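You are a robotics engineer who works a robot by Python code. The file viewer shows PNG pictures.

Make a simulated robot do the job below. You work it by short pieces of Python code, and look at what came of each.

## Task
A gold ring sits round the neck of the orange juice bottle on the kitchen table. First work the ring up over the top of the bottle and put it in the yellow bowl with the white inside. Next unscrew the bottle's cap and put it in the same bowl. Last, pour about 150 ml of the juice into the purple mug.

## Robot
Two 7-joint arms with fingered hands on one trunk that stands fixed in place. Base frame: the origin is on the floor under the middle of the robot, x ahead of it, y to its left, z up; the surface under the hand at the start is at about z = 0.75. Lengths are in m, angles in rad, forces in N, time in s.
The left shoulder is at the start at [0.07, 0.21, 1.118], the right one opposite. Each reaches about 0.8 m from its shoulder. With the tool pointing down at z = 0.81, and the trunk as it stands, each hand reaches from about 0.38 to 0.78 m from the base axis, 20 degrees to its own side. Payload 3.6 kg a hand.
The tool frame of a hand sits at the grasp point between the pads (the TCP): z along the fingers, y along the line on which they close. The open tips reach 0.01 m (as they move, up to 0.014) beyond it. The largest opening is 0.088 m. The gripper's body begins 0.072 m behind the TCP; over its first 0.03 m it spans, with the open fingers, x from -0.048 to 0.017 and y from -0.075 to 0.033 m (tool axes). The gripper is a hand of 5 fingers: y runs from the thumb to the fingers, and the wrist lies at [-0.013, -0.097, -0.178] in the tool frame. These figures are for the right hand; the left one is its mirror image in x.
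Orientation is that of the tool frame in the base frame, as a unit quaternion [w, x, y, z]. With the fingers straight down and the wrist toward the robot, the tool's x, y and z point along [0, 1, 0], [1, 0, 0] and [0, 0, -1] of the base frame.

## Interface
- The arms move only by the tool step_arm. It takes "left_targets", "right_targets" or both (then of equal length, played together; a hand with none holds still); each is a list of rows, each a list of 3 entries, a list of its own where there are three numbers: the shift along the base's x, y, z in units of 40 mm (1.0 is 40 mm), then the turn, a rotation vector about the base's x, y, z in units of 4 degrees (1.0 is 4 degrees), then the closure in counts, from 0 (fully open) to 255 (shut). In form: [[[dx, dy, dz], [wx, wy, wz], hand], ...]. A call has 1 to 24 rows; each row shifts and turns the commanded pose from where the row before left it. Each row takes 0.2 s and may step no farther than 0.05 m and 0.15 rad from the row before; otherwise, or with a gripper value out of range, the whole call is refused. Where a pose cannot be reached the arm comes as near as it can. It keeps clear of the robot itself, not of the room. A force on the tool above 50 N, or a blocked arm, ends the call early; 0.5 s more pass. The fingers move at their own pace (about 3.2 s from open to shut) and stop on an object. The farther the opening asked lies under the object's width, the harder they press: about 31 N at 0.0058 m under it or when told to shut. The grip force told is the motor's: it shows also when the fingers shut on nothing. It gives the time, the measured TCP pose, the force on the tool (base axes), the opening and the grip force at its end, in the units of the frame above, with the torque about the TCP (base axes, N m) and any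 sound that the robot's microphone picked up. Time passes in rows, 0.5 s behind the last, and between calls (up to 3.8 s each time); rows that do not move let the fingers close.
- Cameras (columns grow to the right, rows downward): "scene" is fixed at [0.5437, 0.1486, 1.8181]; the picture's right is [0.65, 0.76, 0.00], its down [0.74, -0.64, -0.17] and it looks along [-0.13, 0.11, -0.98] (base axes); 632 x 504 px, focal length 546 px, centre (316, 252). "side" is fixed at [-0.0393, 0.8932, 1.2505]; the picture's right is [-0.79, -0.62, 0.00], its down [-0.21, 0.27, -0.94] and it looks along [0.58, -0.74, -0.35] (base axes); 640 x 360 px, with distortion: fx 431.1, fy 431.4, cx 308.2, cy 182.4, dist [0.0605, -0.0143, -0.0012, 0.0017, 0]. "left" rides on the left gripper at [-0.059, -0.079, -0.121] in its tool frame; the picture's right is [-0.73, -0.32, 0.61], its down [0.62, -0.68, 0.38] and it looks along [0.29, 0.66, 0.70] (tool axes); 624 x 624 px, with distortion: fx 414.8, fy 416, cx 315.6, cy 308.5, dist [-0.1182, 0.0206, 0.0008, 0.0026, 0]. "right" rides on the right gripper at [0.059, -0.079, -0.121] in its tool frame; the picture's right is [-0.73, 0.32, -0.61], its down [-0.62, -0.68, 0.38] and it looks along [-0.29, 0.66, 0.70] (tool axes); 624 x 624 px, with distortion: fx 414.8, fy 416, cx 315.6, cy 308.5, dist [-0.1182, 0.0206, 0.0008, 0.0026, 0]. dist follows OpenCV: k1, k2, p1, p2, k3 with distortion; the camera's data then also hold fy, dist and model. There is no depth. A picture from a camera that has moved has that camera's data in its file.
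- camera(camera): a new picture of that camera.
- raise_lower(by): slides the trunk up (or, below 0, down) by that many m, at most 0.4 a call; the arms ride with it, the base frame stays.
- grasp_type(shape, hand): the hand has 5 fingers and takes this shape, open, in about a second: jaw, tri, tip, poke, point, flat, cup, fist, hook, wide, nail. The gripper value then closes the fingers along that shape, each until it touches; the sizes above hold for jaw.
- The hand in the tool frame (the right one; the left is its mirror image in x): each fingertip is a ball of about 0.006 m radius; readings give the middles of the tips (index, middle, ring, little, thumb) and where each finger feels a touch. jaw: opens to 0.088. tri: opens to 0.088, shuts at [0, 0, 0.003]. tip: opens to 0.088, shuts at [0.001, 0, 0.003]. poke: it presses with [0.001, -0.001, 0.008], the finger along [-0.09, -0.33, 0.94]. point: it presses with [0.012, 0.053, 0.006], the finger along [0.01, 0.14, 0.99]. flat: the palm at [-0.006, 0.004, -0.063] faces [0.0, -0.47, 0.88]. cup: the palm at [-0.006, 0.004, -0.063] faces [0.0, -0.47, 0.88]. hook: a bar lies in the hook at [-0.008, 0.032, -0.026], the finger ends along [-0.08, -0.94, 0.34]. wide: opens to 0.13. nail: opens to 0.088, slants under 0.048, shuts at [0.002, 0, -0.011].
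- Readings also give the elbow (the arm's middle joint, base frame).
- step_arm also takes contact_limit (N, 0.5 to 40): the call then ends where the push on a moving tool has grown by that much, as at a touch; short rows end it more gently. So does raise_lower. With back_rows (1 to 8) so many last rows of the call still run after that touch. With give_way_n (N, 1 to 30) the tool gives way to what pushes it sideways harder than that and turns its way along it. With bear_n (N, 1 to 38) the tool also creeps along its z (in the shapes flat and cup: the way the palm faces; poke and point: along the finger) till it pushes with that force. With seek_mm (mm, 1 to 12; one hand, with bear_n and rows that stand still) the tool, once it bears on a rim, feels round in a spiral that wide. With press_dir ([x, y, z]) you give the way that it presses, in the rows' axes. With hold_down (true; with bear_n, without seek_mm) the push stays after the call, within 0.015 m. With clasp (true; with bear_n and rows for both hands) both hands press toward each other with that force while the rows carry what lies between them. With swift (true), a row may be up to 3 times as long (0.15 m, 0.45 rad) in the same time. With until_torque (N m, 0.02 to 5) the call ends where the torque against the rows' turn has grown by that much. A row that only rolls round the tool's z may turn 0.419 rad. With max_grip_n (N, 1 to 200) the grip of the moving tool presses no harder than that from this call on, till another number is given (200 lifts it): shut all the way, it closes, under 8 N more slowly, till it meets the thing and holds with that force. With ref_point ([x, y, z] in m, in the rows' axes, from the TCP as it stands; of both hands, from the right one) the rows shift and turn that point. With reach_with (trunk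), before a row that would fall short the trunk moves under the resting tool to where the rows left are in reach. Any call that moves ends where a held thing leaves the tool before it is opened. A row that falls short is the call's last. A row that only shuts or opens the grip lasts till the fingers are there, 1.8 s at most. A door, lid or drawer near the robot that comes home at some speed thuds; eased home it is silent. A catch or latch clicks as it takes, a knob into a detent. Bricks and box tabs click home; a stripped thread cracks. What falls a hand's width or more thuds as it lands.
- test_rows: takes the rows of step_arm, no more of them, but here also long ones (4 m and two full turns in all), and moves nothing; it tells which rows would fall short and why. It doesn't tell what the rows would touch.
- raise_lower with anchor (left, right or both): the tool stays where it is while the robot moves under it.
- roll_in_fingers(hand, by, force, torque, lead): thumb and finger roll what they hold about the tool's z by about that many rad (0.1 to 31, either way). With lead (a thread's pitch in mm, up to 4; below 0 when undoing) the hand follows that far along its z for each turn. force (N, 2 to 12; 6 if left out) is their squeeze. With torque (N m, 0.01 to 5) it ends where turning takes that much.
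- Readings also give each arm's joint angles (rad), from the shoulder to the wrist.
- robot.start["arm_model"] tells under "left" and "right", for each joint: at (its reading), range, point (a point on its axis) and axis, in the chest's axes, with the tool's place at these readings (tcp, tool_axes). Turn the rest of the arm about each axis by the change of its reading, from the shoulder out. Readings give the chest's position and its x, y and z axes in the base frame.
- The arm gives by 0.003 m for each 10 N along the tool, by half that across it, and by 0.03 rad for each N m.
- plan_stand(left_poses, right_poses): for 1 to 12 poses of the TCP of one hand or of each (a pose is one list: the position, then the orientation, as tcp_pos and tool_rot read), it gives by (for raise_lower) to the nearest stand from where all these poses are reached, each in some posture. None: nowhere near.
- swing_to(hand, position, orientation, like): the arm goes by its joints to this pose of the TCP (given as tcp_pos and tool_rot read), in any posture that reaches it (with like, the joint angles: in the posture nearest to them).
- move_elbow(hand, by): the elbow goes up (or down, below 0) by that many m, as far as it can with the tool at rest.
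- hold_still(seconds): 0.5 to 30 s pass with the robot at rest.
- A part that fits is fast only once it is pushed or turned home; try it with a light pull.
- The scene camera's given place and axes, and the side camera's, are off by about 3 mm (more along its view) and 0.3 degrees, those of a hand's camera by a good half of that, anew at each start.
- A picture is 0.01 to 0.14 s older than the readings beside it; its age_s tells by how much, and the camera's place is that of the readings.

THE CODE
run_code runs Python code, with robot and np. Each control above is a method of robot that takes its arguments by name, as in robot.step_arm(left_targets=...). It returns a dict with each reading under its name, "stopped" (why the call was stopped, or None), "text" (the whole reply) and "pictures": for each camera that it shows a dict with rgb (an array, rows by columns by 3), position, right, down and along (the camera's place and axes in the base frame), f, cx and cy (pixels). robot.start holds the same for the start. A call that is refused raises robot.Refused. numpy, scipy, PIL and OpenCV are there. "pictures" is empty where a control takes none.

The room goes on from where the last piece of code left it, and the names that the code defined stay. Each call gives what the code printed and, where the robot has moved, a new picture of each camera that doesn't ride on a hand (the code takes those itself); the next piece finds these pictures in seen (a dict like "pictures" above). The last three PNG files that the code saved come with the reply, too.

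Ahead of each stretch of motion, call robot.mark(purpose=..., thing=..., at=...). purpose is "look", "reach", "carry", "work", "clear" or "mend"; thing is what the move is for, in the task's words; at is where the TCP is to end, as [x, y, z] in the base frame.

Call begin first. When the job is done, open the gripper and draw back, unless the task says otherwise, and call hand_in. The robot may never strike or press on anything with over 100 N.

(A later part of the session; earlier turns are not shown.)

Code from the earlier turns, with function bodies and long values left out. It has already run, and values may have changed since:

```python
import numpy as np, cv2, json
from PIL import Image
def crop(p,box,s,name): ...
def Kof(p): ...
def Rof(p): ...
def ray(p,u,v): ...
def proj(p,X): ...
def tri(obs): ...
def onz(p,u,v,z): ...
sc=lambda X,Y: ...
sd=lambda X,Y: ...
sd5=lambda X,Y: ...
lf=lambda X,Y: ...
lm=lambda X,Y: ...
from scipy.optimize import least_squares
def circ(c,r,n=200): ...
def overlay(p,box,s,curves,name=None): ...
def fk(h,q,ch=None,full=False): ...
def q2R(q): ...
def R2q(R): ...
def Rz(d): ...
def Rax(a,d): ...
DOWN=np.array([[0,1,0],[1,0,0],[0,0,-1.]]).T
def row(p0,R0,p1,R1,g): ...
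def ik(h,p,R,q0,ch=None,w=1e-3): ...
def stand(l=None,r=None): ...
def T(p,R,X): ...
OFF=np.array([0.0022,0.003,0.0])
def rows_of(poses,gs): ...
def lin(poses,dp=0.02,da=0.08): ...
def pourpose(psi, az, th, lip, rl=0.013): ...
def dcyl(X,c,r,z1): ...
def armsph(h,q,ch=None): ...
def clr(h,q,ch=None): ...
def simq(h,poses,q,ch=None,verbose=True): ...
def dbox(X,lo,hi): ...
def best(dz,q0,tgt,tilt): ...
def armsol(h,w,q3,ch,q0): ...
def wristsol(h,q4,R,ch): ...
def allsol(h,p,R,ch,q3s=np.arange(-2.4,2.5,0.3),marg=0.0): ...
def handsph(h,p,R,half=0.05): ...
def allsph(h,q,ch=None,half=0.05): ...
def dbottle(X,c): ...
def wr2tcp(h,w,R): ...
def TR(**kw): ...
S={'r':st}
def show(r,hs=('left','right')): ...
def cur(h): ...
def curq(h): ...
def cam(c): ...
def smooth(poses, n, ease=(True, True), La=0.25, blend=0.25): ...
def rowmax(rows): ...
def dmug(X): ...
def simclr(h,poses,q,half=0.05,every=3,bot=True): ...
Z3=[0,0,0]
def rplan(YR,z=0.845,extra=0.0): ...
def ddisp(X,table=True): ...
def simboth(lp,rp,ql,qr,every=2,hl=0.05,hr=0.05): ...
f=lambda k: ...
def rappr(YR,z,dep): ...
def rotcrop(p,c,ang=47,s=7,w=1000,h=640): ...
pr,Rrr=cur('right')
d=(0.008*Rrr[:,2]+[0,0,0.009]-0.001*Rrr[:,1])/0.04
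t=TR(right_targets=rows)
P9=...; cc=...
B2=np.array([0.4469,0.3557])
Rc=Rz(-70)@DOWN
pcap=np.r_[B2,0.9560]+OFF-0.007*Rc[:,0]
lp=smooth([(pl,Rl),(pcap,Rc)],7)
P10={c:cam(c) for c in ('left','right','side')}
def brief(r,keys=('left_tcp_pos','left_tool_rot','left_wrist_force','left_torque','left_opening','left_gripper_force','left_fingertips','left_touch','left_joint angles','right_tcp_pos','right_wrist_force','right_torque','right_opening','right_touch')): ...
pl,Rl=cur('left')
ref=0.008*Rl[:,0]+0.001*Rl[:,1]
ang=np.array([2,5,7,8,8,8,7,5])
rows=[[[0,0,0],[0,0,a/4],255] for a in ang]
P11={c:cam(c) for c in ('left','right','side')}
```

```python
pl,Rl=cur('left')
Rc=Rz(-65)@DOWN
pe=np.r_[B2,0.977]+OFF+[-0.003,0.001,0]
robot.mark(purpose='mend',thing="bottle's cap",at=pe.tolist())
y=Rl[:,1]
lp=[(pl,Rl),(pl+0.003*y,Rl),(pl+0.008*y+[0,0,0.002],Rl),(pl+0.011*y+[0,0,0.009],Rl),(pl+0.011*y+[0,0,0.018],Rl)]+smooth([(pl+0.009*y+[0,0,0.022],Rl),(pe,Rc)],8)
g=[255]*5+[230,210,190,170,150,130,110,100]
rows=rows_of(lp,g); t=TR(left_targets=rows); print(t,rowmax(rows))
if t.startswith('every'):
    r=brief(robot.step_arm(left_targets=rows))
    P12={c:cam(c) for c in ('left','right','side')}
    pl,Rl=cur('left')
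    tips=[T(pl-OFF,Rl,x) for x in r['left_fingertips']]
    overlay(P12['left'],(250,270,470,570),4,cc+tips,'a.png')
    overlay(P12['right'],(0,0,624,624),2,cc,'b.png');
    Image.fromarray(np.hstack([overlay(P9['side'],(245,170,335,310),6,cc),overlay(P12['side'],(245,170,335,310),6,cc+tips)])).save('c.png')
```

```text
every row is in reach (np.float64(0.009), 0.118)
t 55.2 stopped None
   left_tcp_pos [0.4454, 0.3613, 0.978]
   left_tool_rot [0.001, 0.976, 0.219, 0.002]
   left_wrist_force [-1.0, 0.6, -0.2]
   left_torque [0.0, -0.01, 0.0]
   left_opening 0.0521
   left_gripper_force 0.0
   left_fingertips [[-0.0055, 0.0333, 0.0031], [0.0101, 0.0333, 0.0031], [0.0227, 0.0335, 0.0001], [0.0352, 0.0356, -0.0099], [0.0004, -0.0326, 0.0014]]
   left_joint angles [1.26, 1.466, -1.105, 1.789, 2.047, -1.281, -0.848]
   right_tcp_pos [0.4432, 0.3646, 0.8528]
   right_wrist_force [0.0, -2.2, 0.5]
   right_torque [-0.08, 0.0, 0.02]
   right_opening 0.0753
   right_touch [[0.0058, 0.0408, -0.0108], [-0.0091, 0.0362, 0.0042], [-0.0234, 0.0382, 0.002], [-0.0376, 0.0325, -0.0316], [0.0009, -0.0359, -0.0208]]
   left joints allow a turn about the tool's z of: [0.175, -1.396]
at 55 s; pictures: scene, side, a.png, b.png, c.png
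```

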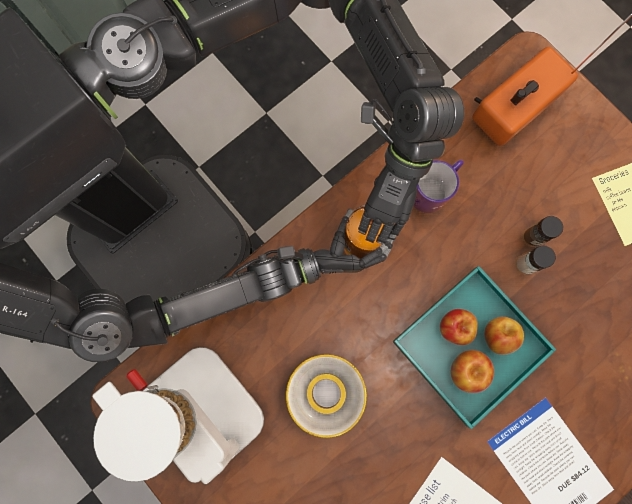

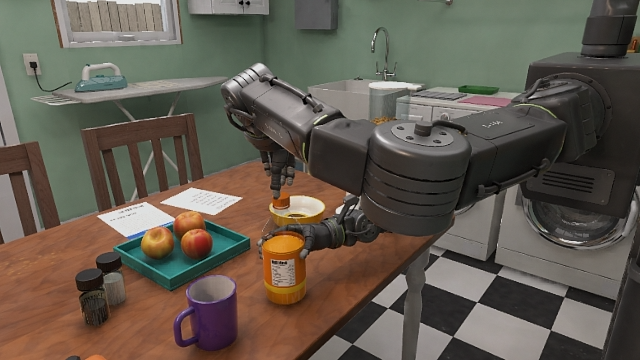

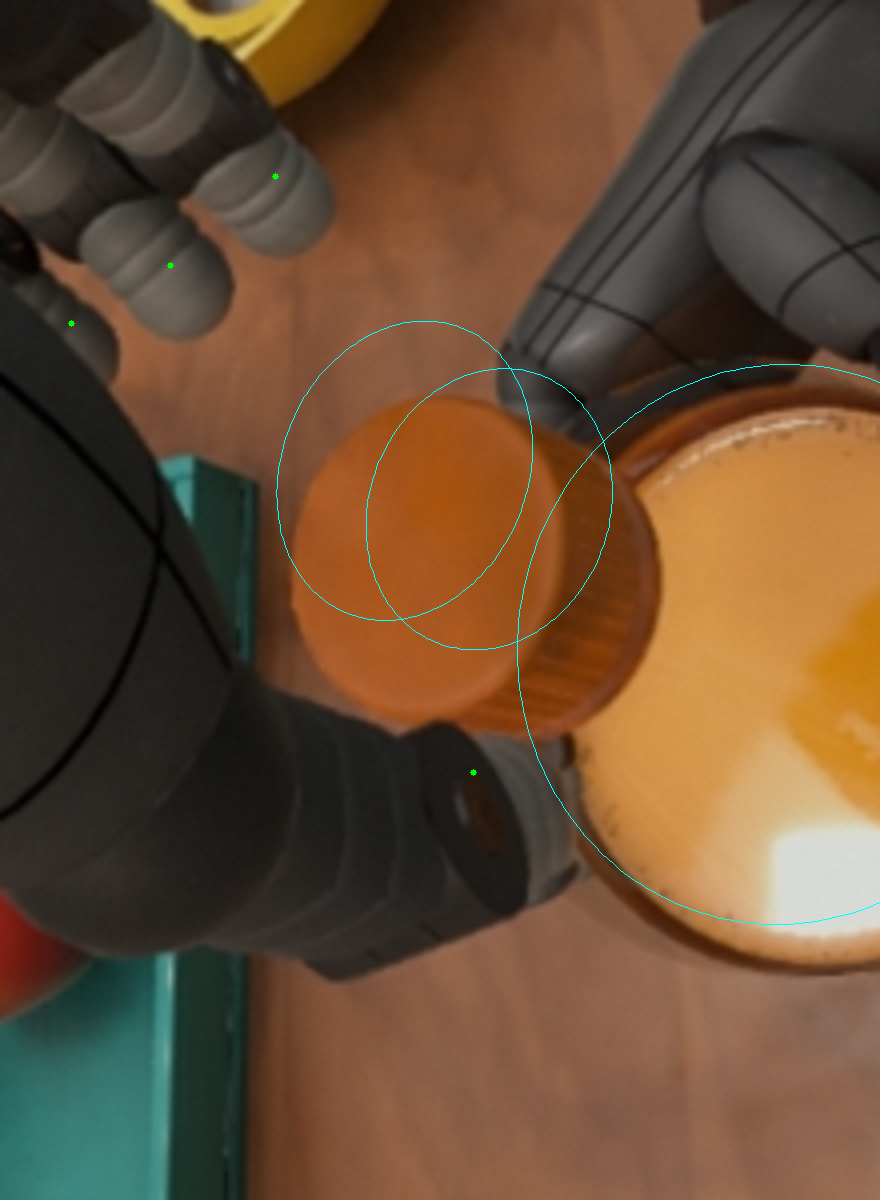

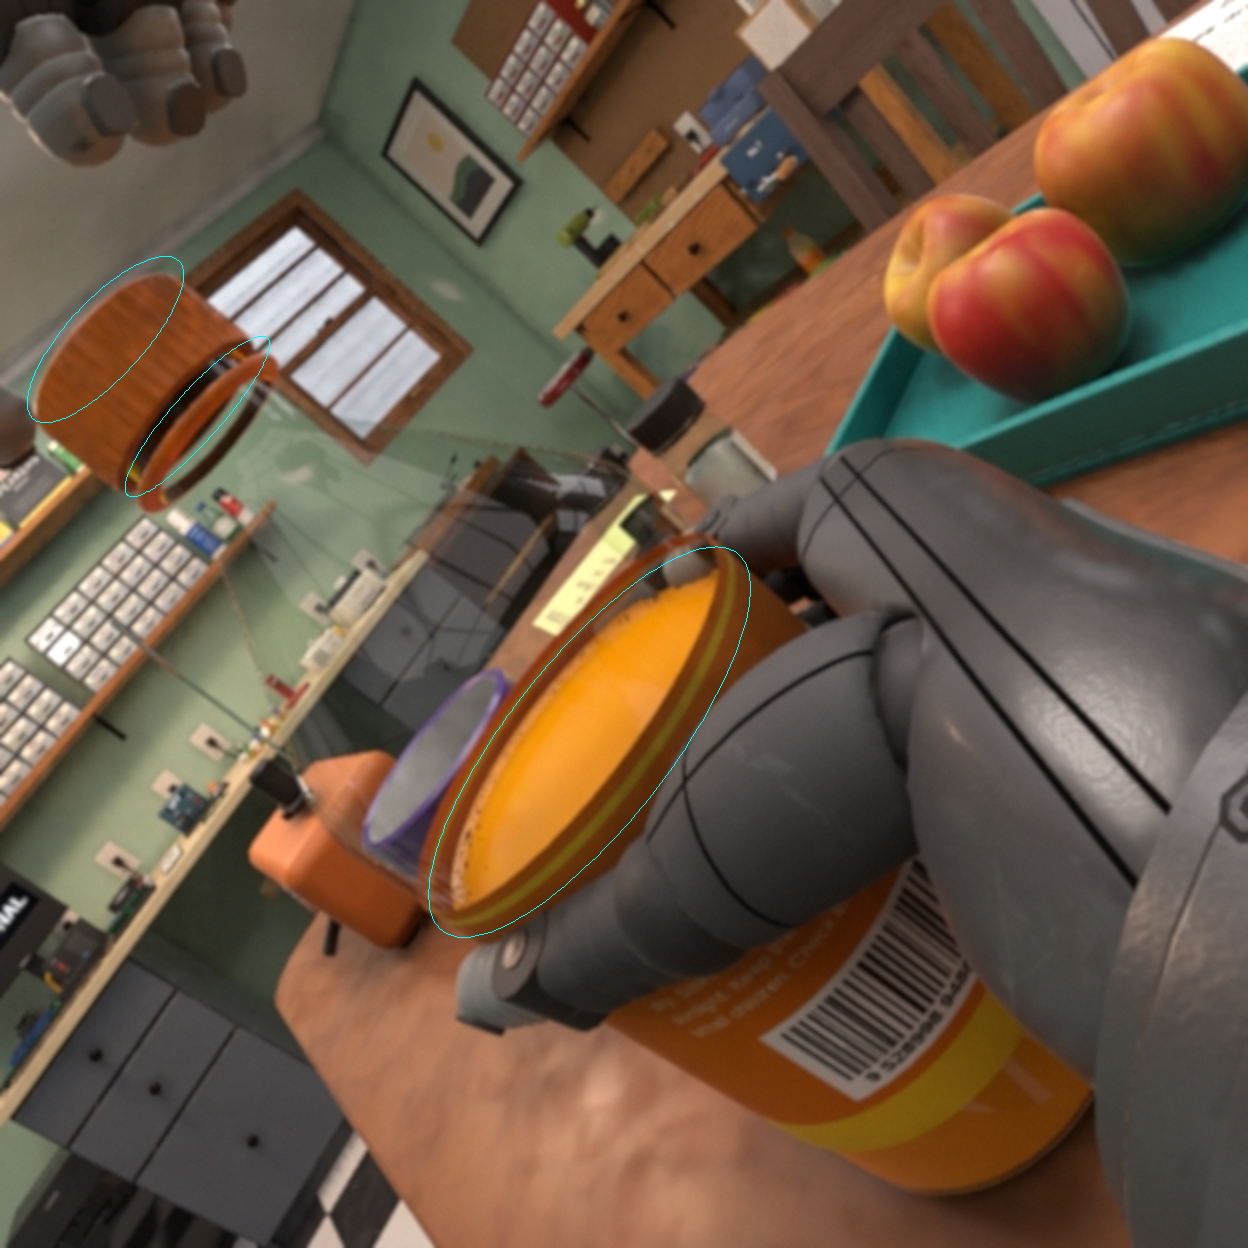

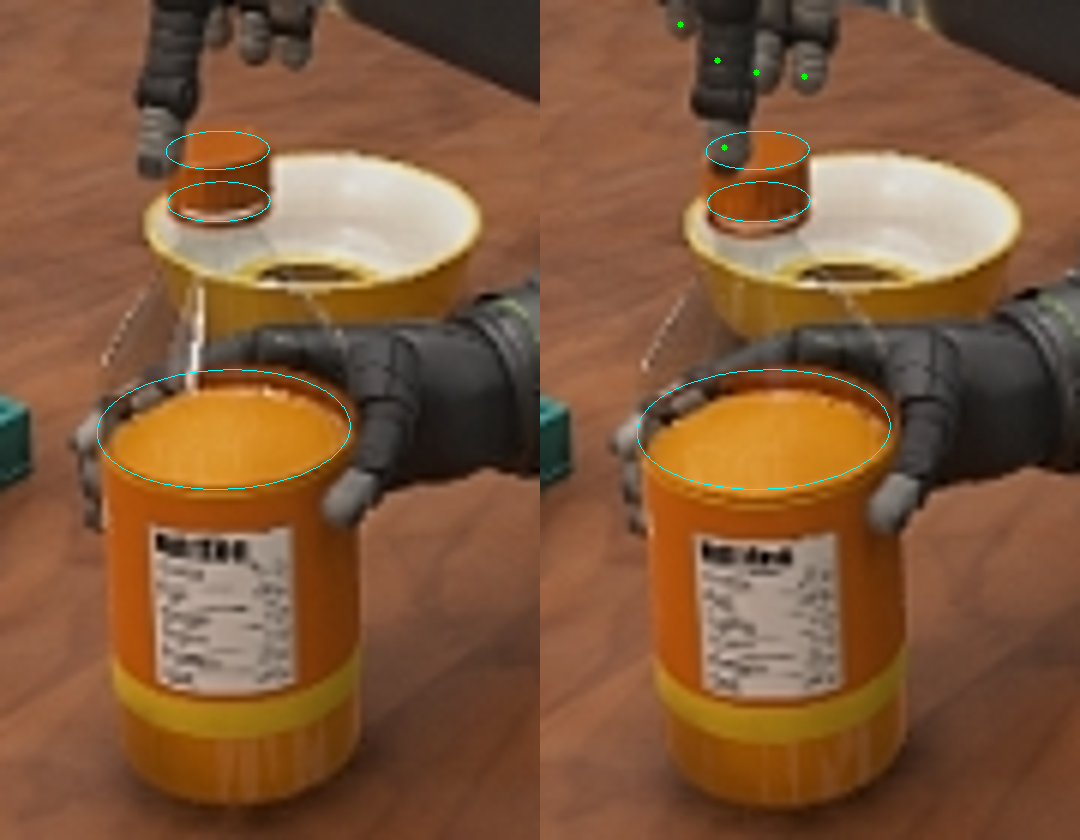

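```python
# left camera in its tool frame, offset fitted on the two grips where touch gave the cap's place
pl,Rl=cur('left'); c=P12['left']
CL=dict(c); CL.pop('rgb')
CL.update(position=np.array([-0.059,-0.079,-0.121]),right=Rl.T@c['right'],down=Rl.T@c['down'],along=Rl.T@c['along'])
print(Rl.T@(c['position']-pl),CL['right'],CL['down'],CL['along'])
def ext(camd,cen,r=0.0157):
    uv=proj(camd,circ(cen,r))+0.5; return np.array([uv[:,0].min(),uv[:,0].max(),uv[:,1].min(),uv[:,1].max()])
print('P7 ',ext(CL,[-0.001,0.0004,-0.004]),250+178/4,250+463/4,290+211/4)
print('P10',ext(CL,[0.0068,0.0015,-0.0057]),230+465/4,270+320/4)
def capin(meas,z,du):
    s=least_squares(lambda x:ext(CL,[x[0],x[1],z])+np.array([du[0],du[0],du[1],du[1]])-meas,[0,0]); return s.x,s.fun
m12=np.array([250+292/4,250+566/4,270+396/4,270+718/4]); m9=np.array([250+308/4,250+586/4,270+405/4,270+732/4])
for du in ((0,0),(-2,3)): print(du,capin(m12,0.978-0.9613,du),capin(m9,0.9769-0.9613,du))
def rotcrop(p,c,ang=47,s=7,w=1000,h=500):
    Mx=cv2.getRotationMatrix2D(c,-ang,s); Mx[:,2]+=np.array([w/2,h/2])-np.array(c)
    im=cv2.warpAffine(p['rgb'],Mx,(w,h),flags=cv2.INTER_CUBIC).astype(float)
    bl=cv2.GaussianBlur(im,(0,0),25)
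    return np.clip(bl*1.2+(im-bl)*2,0,255).astype(np.uint8)
Image.fromarray(np.vstack([rotcrop(P9['right'],(78,188),h=640),rotcrop(P12['right'],(78,195),h=640)])).save('a.png')
```

```text
[-0.06   -0.0787 -0.1204] [-0.7276 -0.3208  0.6063] [ 0.622  -0.6813  0.3859] [0.2892 0.658  0.6953]
P7  [292.1389 362.0199 342.9161 427.4986] 294.5 365.75 342.75
P10 [274.3193 341.1145 351.6105 435.5675] 346.25 350.0
(0, 0) (array([ 0.001 , -0.0035]), array([ 0.6233, -0.4229,  0.7094, -0.5887])) (array([-0.0006, -0.0062]), array([ 0.2206, -0.1201,  0.5026, -0.4291]))
(-2, 3) (array([-0.0003, -0.0029]), array([ 0.4994, -0.3152,  0.7751, -0.6529])) (array([-0.0019, -0.0057]), array([ 0.0949, -0.0115,  0.5686, -0.4939]))
at 55 s; pictures: a.png
```

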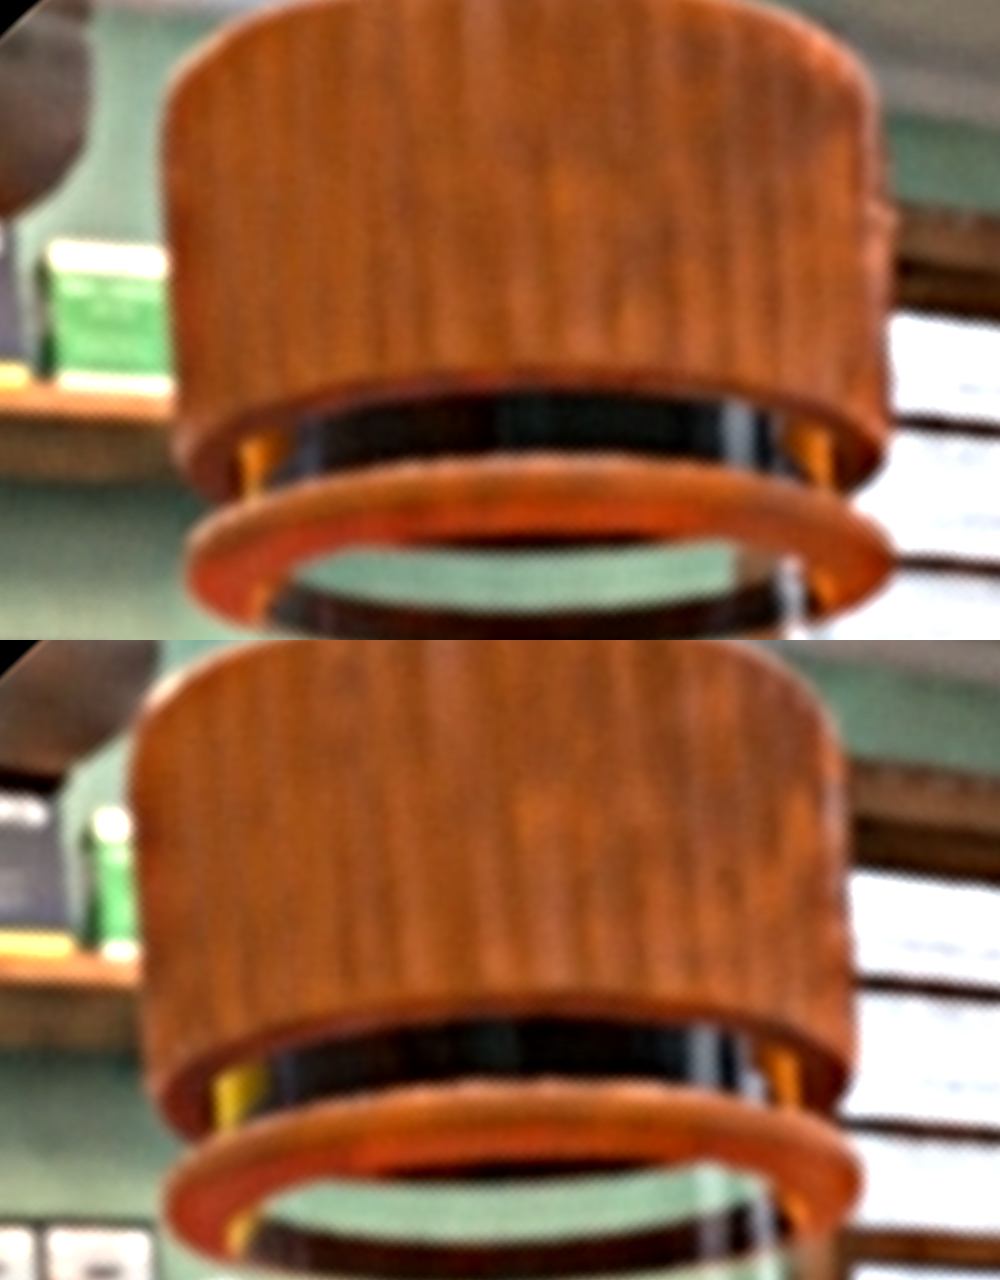

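```python
pl,Rl=cur('left')
cx,_=capin(m12,0.978-0.9613,(3.5,-1)); print(cx)
pcap=pl+(cx[0]-0.003)*Rl[:,0]+(cx[1]-0.0005)*Rl[:,1]; pcap[2]=0.9545
lp=smooth([(pl,Rl),(pcap,Rl)],5)
robot.mark(purpose='reach',thing="bottle's cap",at=pcap.tolist())
rows=rows_of(lp,[100,100,105,115,125])+[[Z3,Z3,255],[Z3,Z3,255]]
r=brief(robot.step_arm(left_targets=rows))
P13={c:cam(c) for c in ('left','right','side')}
overlay(P13['left'],(230,270,450,490),4,[],'a.png')
overlay(P13['right'],(0,40,220,280),4,[],'b.png');
```

```text
[ 0.0026 -0.003 ]
t 58.1 stopped None
   left_tcp_pos [0.4433, 0.3633, 0.9538]
   left_tool_rot [0.001, 0.976, 0.218, 0.001]
   left_wrist_force [-2.3, -1.7, 0.7]
   left_torque [-0.06, -0.04, -0.11]
   left_opening 0.0211
   left_gripper_force 31.0
   left_fingertips [[-0.0033, 0.019, 0.0028], [0.0105, 0.0186, 0.0031], [0.0228, 0.0125, 0.0003], [0.0365, 0.0131, -0.0101], [0.0013, -0.0169, 0.0012]]
   left_touch [[-0.0021, 0.0162, 0.0037], [0.0099, 0.0158, 0.0025], None, None, [0.0012, -0.0144, 0.0021]]
   left_joint angles [1.21, 1.482, -1.131, 1.794, 2.049, -1.222, -0.894]
   right_tcp_pos [0.4435, 0.3651, 0.8527]
   right_wrist_force [2.9, 0.5, -0.6]
   right_torque [-0.03, 0.03, 0.11]
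   right_opening 0.0757
   right_touch [[0.0069, 0.04, -0.0115], [-0.0103, 0.0371, 0.0037], [-0.0232, 0.0379, 0.0012], [-0.0364, 0.0324, -0.0303], [0.0013, -0.0365, -0.0207]]
   left joints allow a turn about the tool's z of: [0.349, -1.571]
at 58 s; pictures: scene, side, a.png, b.png
```

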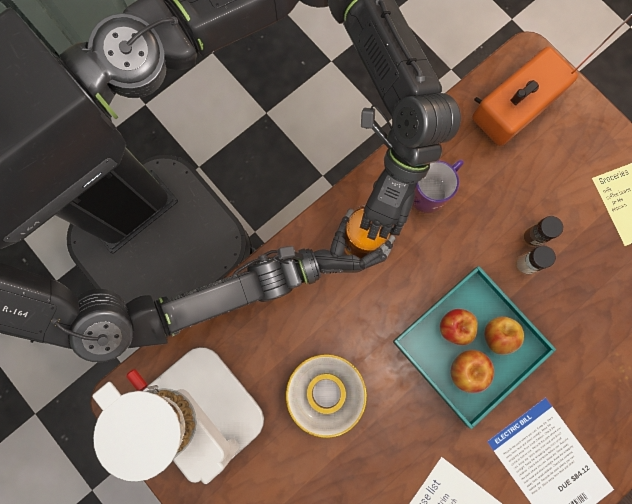

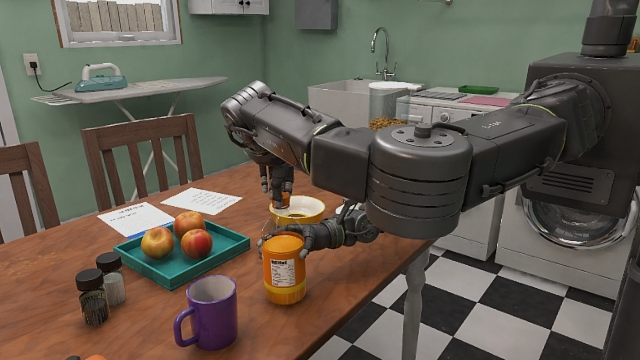

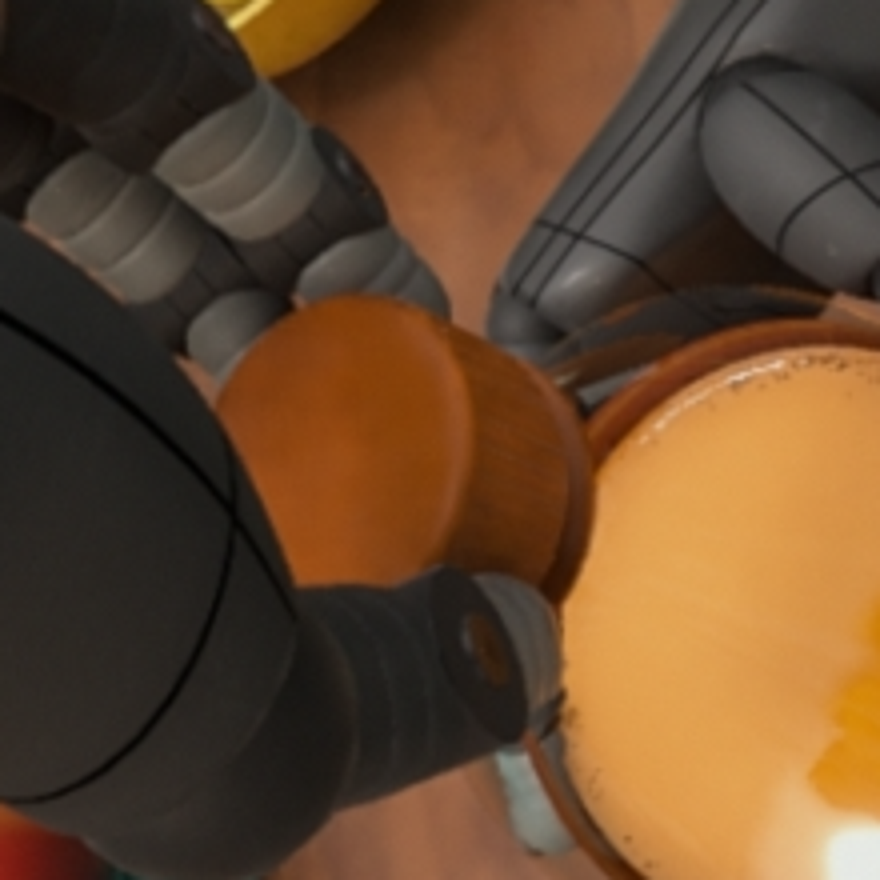

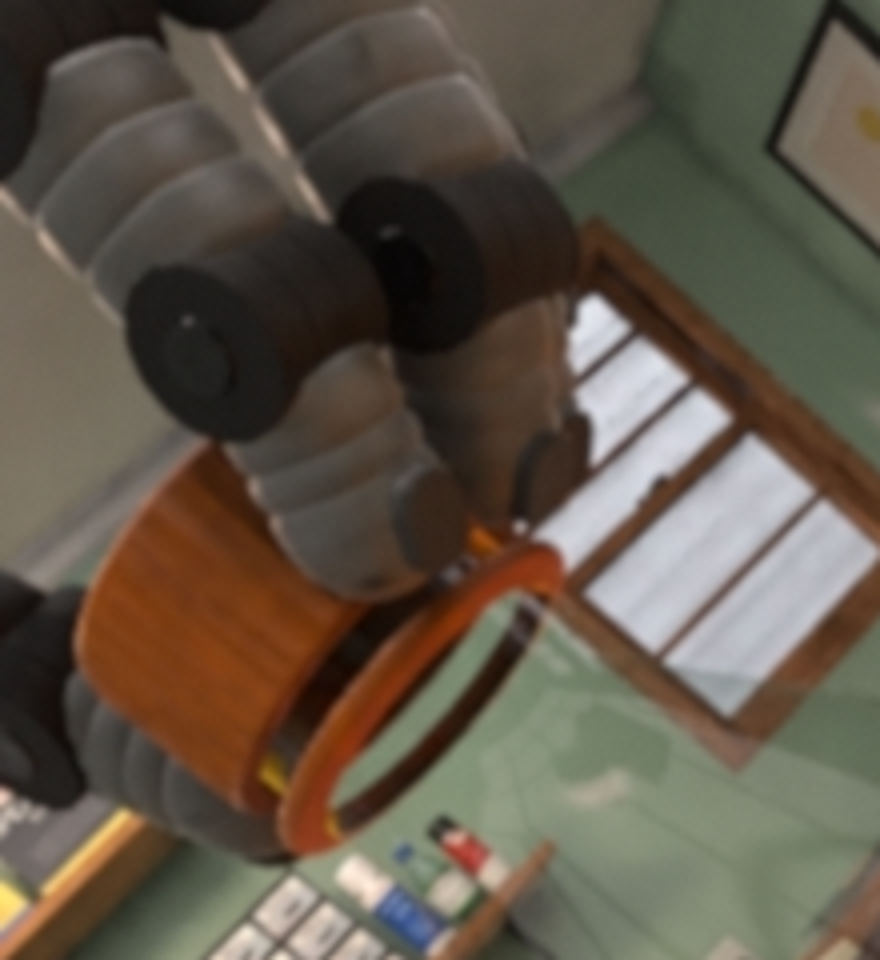

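```python
def turn(angs,refx=0.004,refy=0.001,shift=(0,0,0),g=255,**kw):
    pl,Rl=cur('left'); ref=refx*Rl[:,0]+refy*Rl[:,1]; tot=sum(angs)
    rows=[[(np.array(shift)*a/tot/0.04).tolist(),[0,0,a/4],g] for a in angs]
    return brief(robot.step_arm(left_targets=rows,ref_point=ref.tolist(),**kw))
def pics():
    Q={c:cam(c) for c in ('left','right','side')}
    Image.fromarray(np.hstack([overlay(Q['left'],(230,270,450,510),3,[]),overlay(Q['right'],(0,40,220,280),3,[])])).save('a.png')
    return Q
robot.mark(purpose='work',thing="bottle's cap",at=cur('left')[0].tolist())
r=turn([3,5,5,4,3]); P14=pics()
```

```text
t 59.5 stopped None
   left_tcp_pos [0.4411, 0.3615, 0.9551]
   left_tool_rot [0.003, 0.925, 0.379, -0.002]
   left_wrist_force [-3.1, -3.1, 0.5]
   left_torque [-0.06, -0.01, -0.38]
   left_opening 0.0195
   left_gripper_force 31.1
   left_fingertips [[-0.0042, 0.0163, 0.0029], [0.01, 0.0195, 0.0028], [0.0228, 0.0125, 0.0003], [0.0365, 0.0131, -0.0101], [0.0058, -0.0165, 0.0009]]
   left_touch [[-0.0028, 0.0142, 0.0028], [0.0103, 0.0169, 0.0036], [0.0196, 0.0093, -0.0002], None, [0.0061, -0.0143, 0.0013]]
   left_joint angles [1.187, 1.569, -1.131, 1.944, 1.881, -1.035, -0.492]
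   right_tcp_pos [0.4436, 0.3664, 0.8536]
   right_wrist_force [4.4, 3.7, -2.6]
   right_torque [-0.1, 0.21, 0.38]
   right_opening 0.076
   right_touch [[0.0054, 0.0402, -0.0098], [-0.0081, 0.0371, 0.004], [-0.0229, 0.0368, 0.0005], [-0.0381, 0.0317, -0.0308], [0.0024, -0.0356, -0.0212]]
   left joints allow a turn about the tool's z of: [0.698, -1.222]
at 60 s; pictures: scene, side, a.png
```

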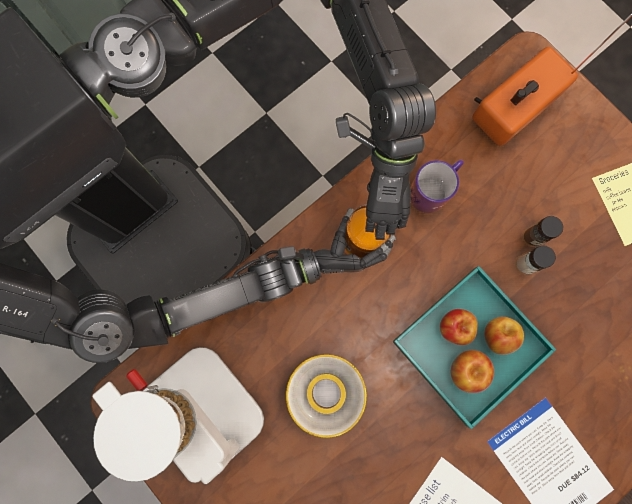

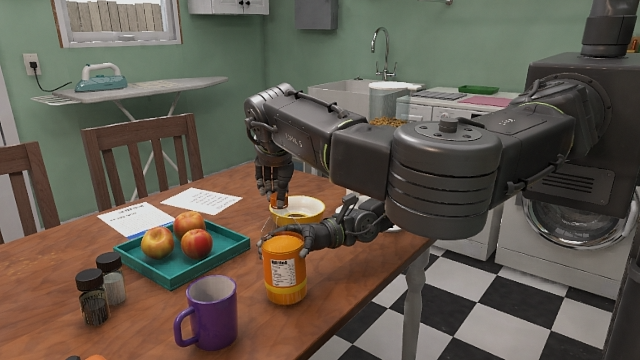

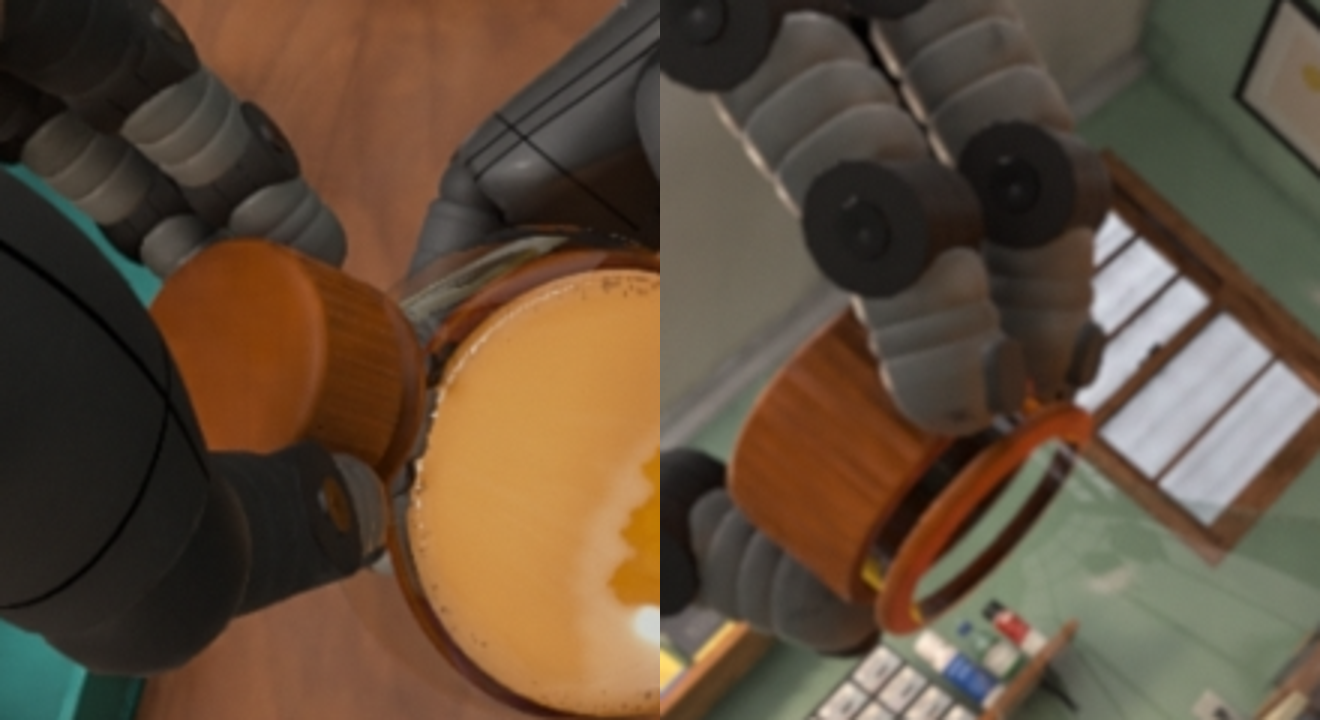

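```python
pl,Rl=cur('left')
r=turn([3,5,5,4,3],0.006,0.001,shift=-0.0045*Rl[:,0]+0.001*Rl[:,1]+[0,0,-0.0005]); P14=pics()
```

```text
t 61.1 stopped None
   left_tcp_pos [0.4423, 0.3562, 0.9523]
   left_tool_rot [0.0, 0.846, 0.533, -0.001]
   left_wrist_force [-2.1, -0.6, -0.1]
   left_torque [-0.05, 0.01, -0.59]
   left_opening 0.0177
   left_gripper_force 31.0
   left_fingertips [[-0.0064, 0.0147, 0.0033], [0.0098, 0.0202, 0.004], [0.0227, 0.0105, 0.0005], [0.0365, 0.0131, -0.0101], [0.0072, -0.0168, 0.0007]]
   left_touch [[-0.0043, 0.0132, 0.0026], [0.009, 0.0156, 0.0043], [0.0194, 0.0086, -0.0007], None, [0.0051, -0.0142, 0.0022]]
   left_joint angles [1.168, 1.613, -1.121, 2.098, 1.576, -0.958, 0.051]
   right_tcp_pos [0.4425, 0.3646, 0.8544]
   right_wrist_force [2.9, -0.1, -2.7]
   right_torque [0.03, 0.18, 0.56]
   right_opening 0.0761
   right_touch [[0.0048, 0.0402, -0.0096], [-0.0093, 0.0365, 0.0042], [-0.0239, 0.038, -0.0004], [-0.0383, 0.032, -0.0301], [0.0017, -0.0357, -0.0226]]
   left joints allow a turn about the tool's z of: [1.047, -0.873]
at 61 s; pictures: scene, side, a.png
```

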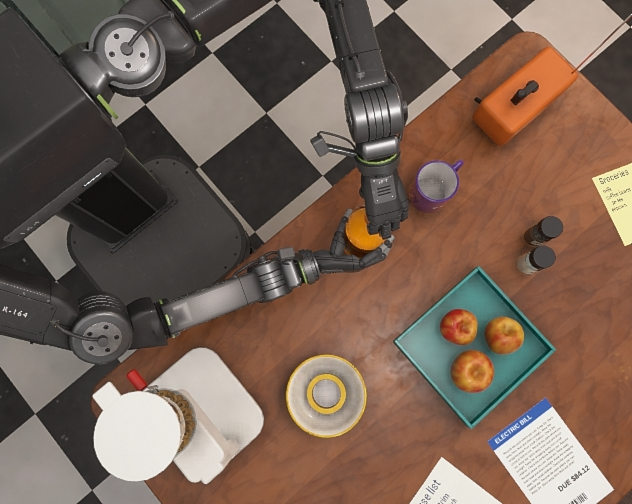

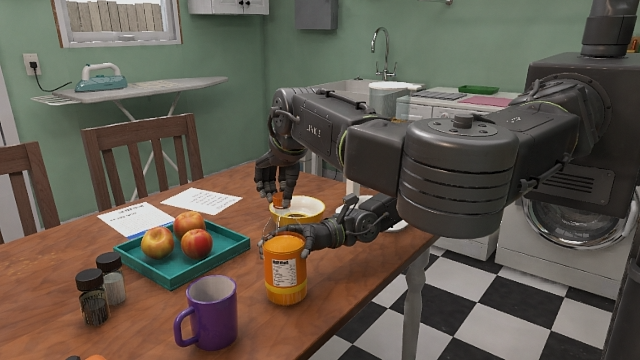

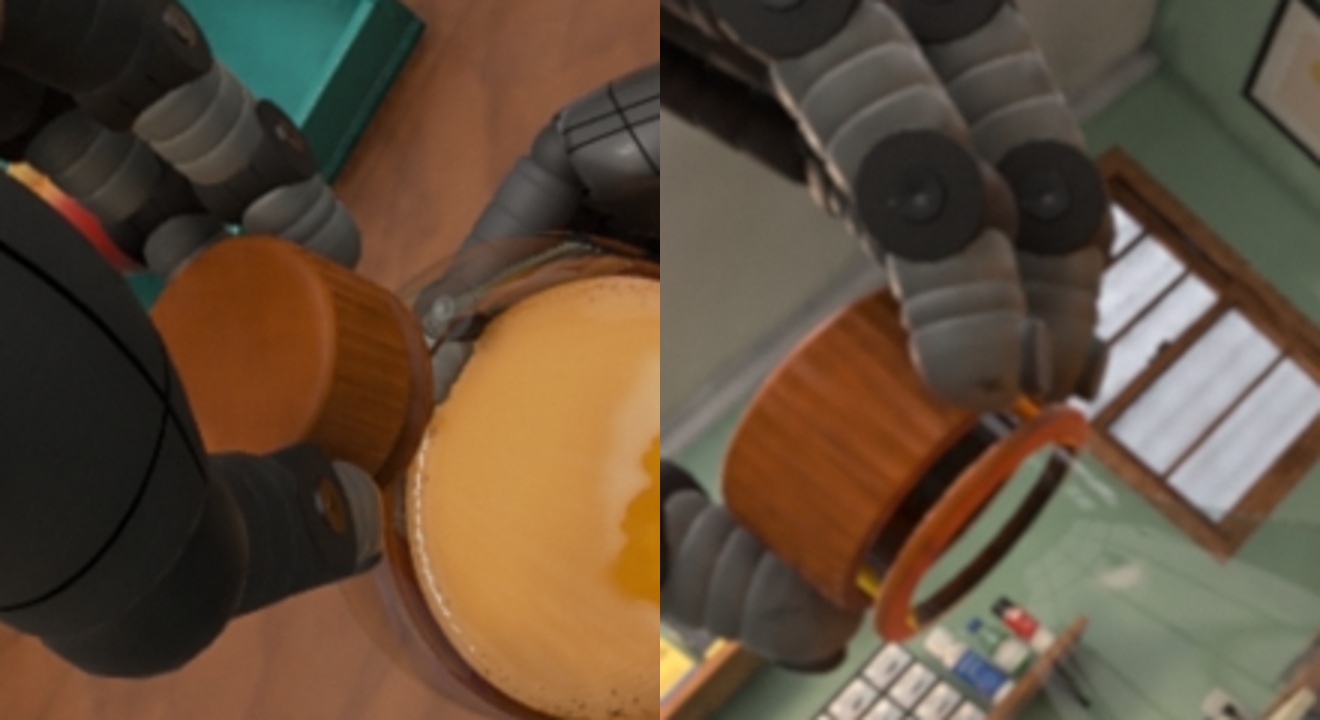

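```python
pl,Rl=cur('left')
r=turn([3,5,5,4,3],0.0055,0.001,shift=-0.0015*Rl[:,0]-0.0005*Rl[:,1]+[0,0,0.001]); P15=pics()
Image.fromarray(np.vstack([rotcrop(P14['right'],(76,195),h=640),rotcrop(P15['right'],(76,195),h=640)])).save('b.png')
Image.fromarray(np.hstack([overlay(P13['side'],(255,170,315,310),6,[]),overlay(P14['side'],(255,170,315,310),6,[]),overlay(P15['side'],(255,170,315,310),6,[])])).save('c.png')
```

```text
t 62.7 stopped None
   left_tcp_pos [0.4434, 0.3558, 0.9536]
   left_tool_rot [0.001, 0.734, 0.679, 0.003]
   left_wrist_force [2.3, 2.6, -1.7]
   left_torque [0.06, -0.1, 0.04]
   left_opening 0.0177
   left_gripper_force 31.4
   left_fingertips [[-0.0025, 0.0191, 0.0026], [0.0111, 0.0143, 0.0015], [0.0233, 0.0088, -0.0008], [0.0365, 0.0131, -0.0101], [-0.0147, -0.0121, -0.0005]]
   left_touch [[-0.0033, 0.0153, 0.0032], [0.0093, 0.0122, 0.0018], None, None, [-0.0118, -0.0104, 0.0]]
   left_joint angles [1.154, 1.606, -1.103, 2.218, 1.239, -1.052, 0.63]
   right_tcp_pos [0.4428, 0.365, 0.8544]
   right_wrist_force [-2.1, -2.0, -1.7]
   right_torque [0.25, -0.05, -0.09]
   right_opening 0.0756
   right_touch [[0.0063, 0.0391, -0.0114], [-0.0091, 0.0371, 0.0039], [-0.0232, 0.0375, -0.0007], [-0.0378, 0.032, -0.029], [0.0, -0.0359, -0.0215]]
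   left joints allow a turn about the tool's z of: [1.396, -0.349]
at 63 s; pictures: scene, side, a.png, b.png, c.png
```

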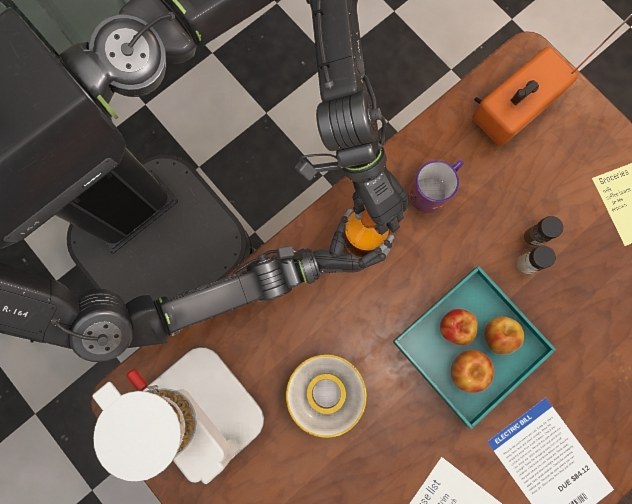

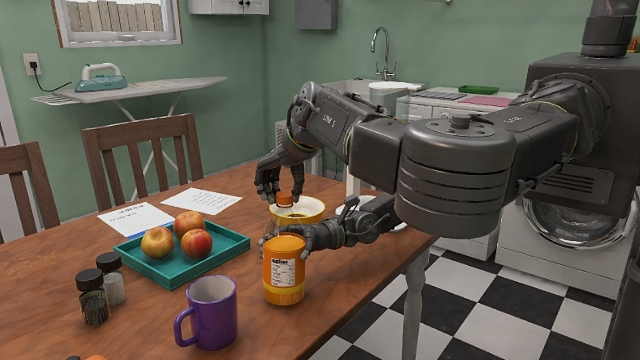

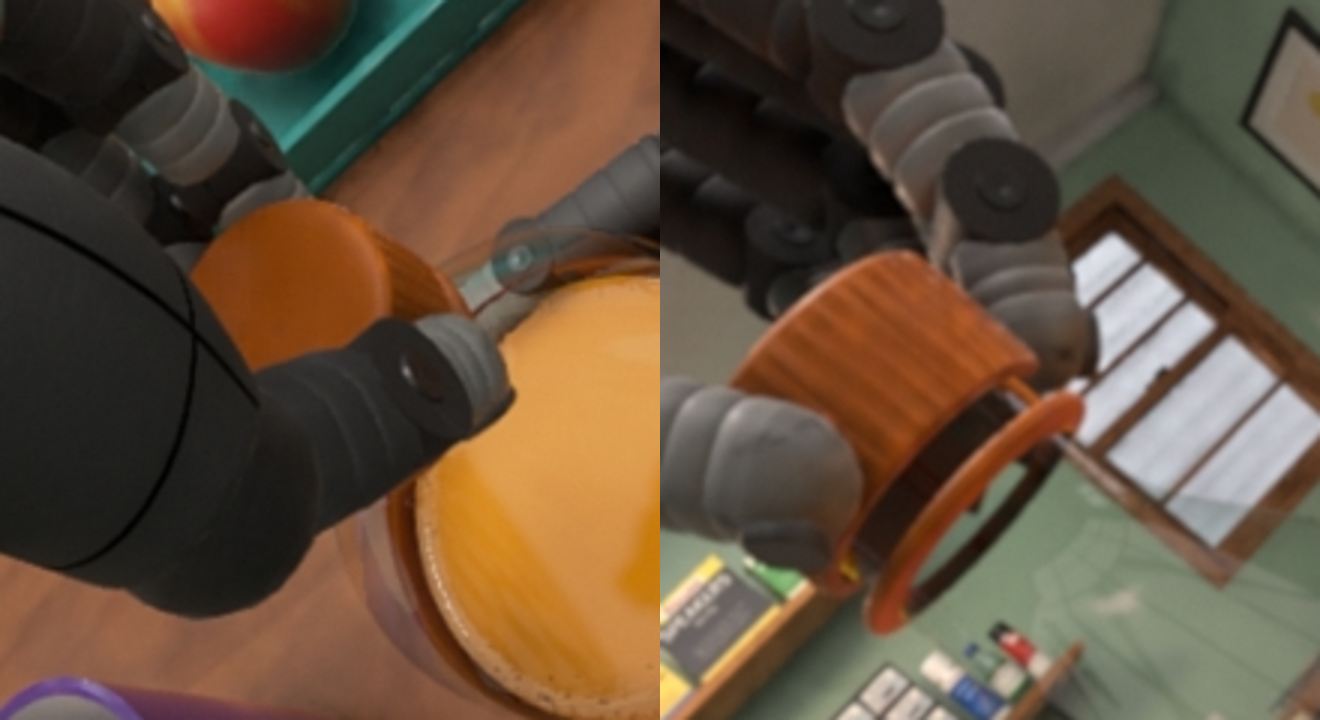

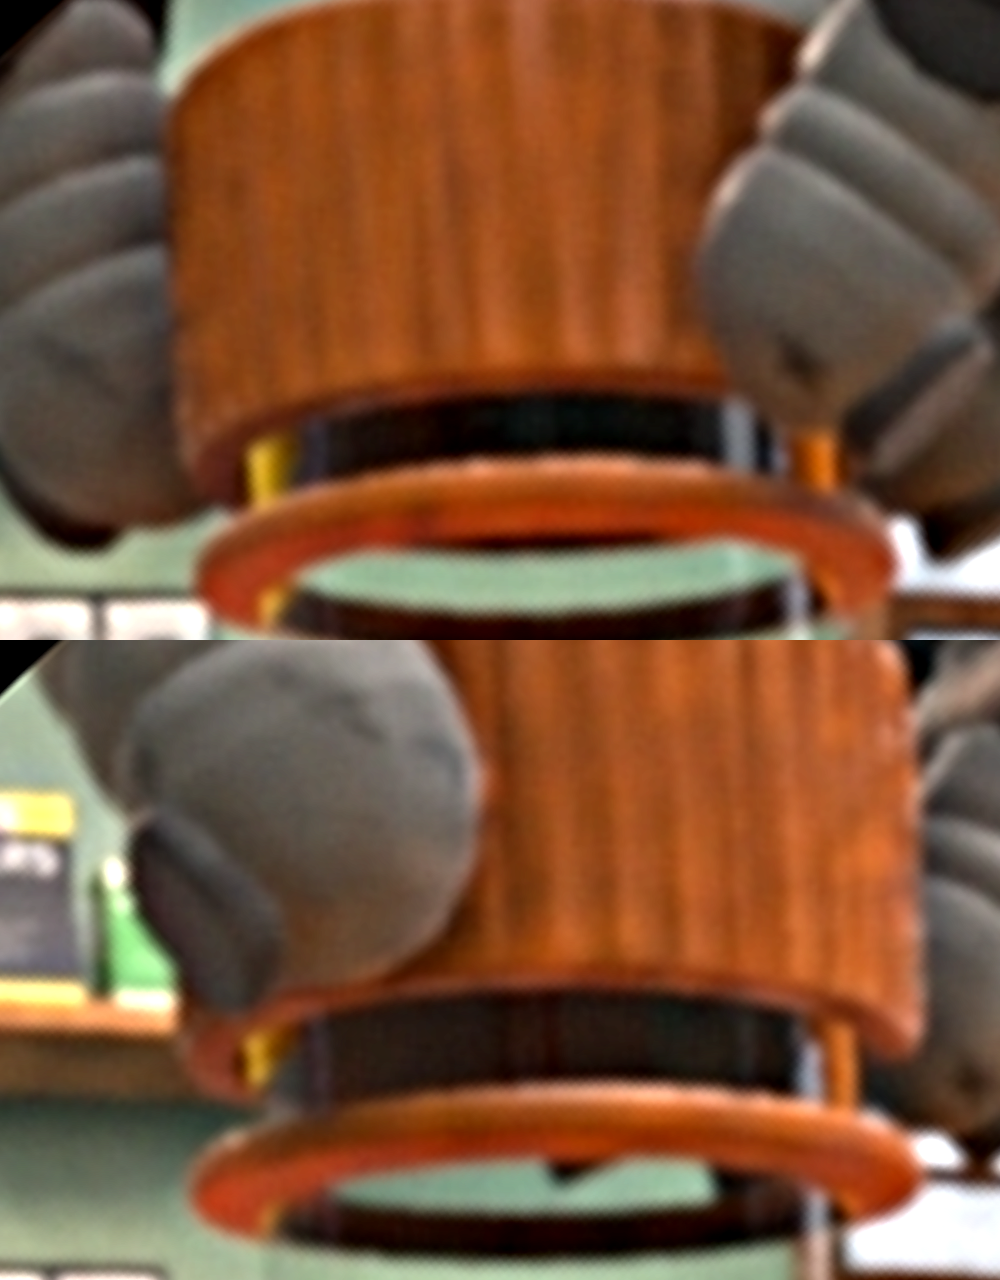

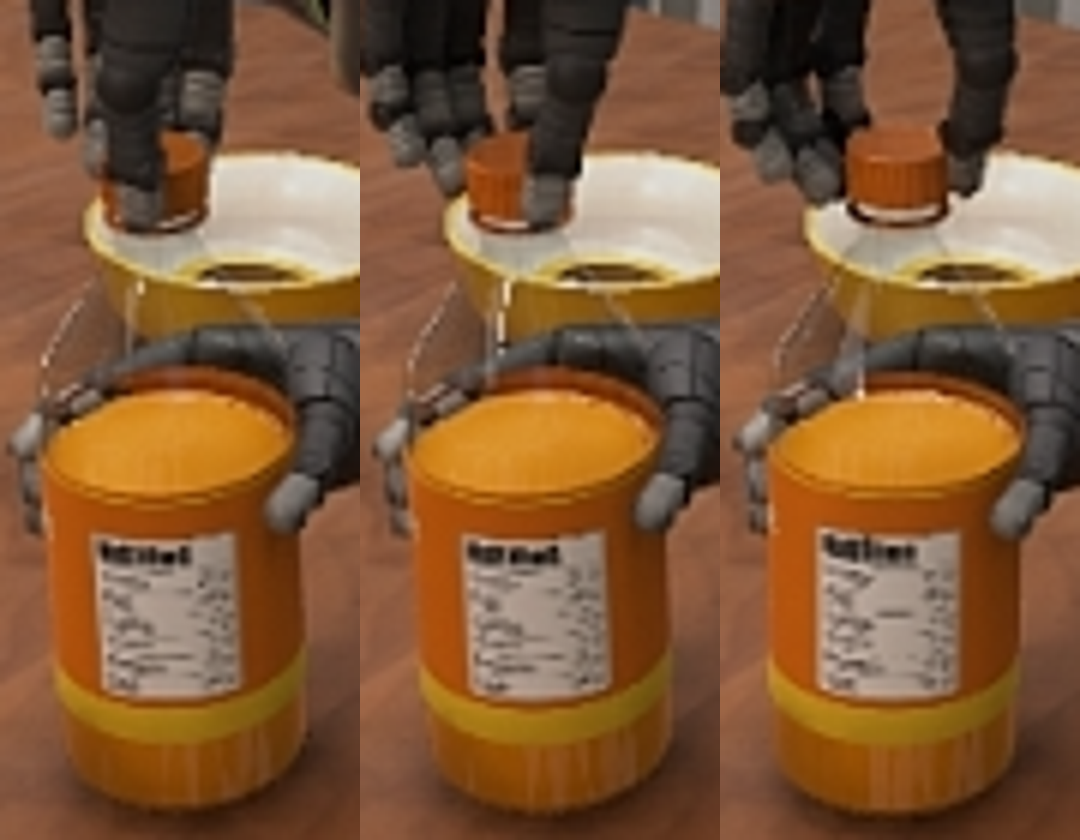

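```python
pl,Rl=cur('left')
print(TR(left_targets=[[Z3,[0,0,22/4],255]]))
r=turn([3,5,6,5,3],0.002,0.001,shift=[0.001,0.0,0.001],max_grip_n=7); P16=pics()
Image.fromarray(np.vstack([rotcrop(P15['right'],(76,195),h=640),rotcrop(P16['right'],(76,195),h=640)])).save('b.png')
```

```text
every row is in reach
t 64.3 stopped None
   left_tcp_pos [0.4457, 0.3545, 0.955]
   left_tool_rot [0.0, 0.591, 0.806, -0.002]
   left_wrist_force [0.6, 1.3, 0.2]
   left_torque [-0.02, 0.03, -0.03]
   left_opening 0.023
   left_gripper_force 4.8
   left_fingertips [[-0.0066, 0.0175, 0.0026], [0.0099, 0.0196, 0.0039], [0.0237, 0.012, -0.0001], [0.0365, 0.0131, -0.0101], [0.0013, -0.0192, 0.0025]]
   left_touch [[-0.0031, 0.0144, 0.0031], [0.0083, 0.0151, 0.0033], None, None, [0.0021, -0.0143, 0.0027]]
   left_joint angles [1.155, 1.51, -1.075, 2.276, 1.033, -1.339, 1.114]
   right_tcp_pos [0.4426, 0.3664, 0.852]
   right_wrist_force [-1.7, -1.1, -1.5]
   right_torque [0.07, -0.15, 0.02]
   right_opening 0.076
   right_touch [[0.0066, 0.04, -0.0114], [-0.0095, 0.0378, 0.0041], [-0.0227, 0.0371, 0.0005], [-0.0382, 0.033, -0.0299], [0.0009, -0.0365, -0.0202]]
   left joints allow a turn about the tool's z of: [1.745, 0.0]
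at 64 s; pictures: scene, side, a.png, b.png
```

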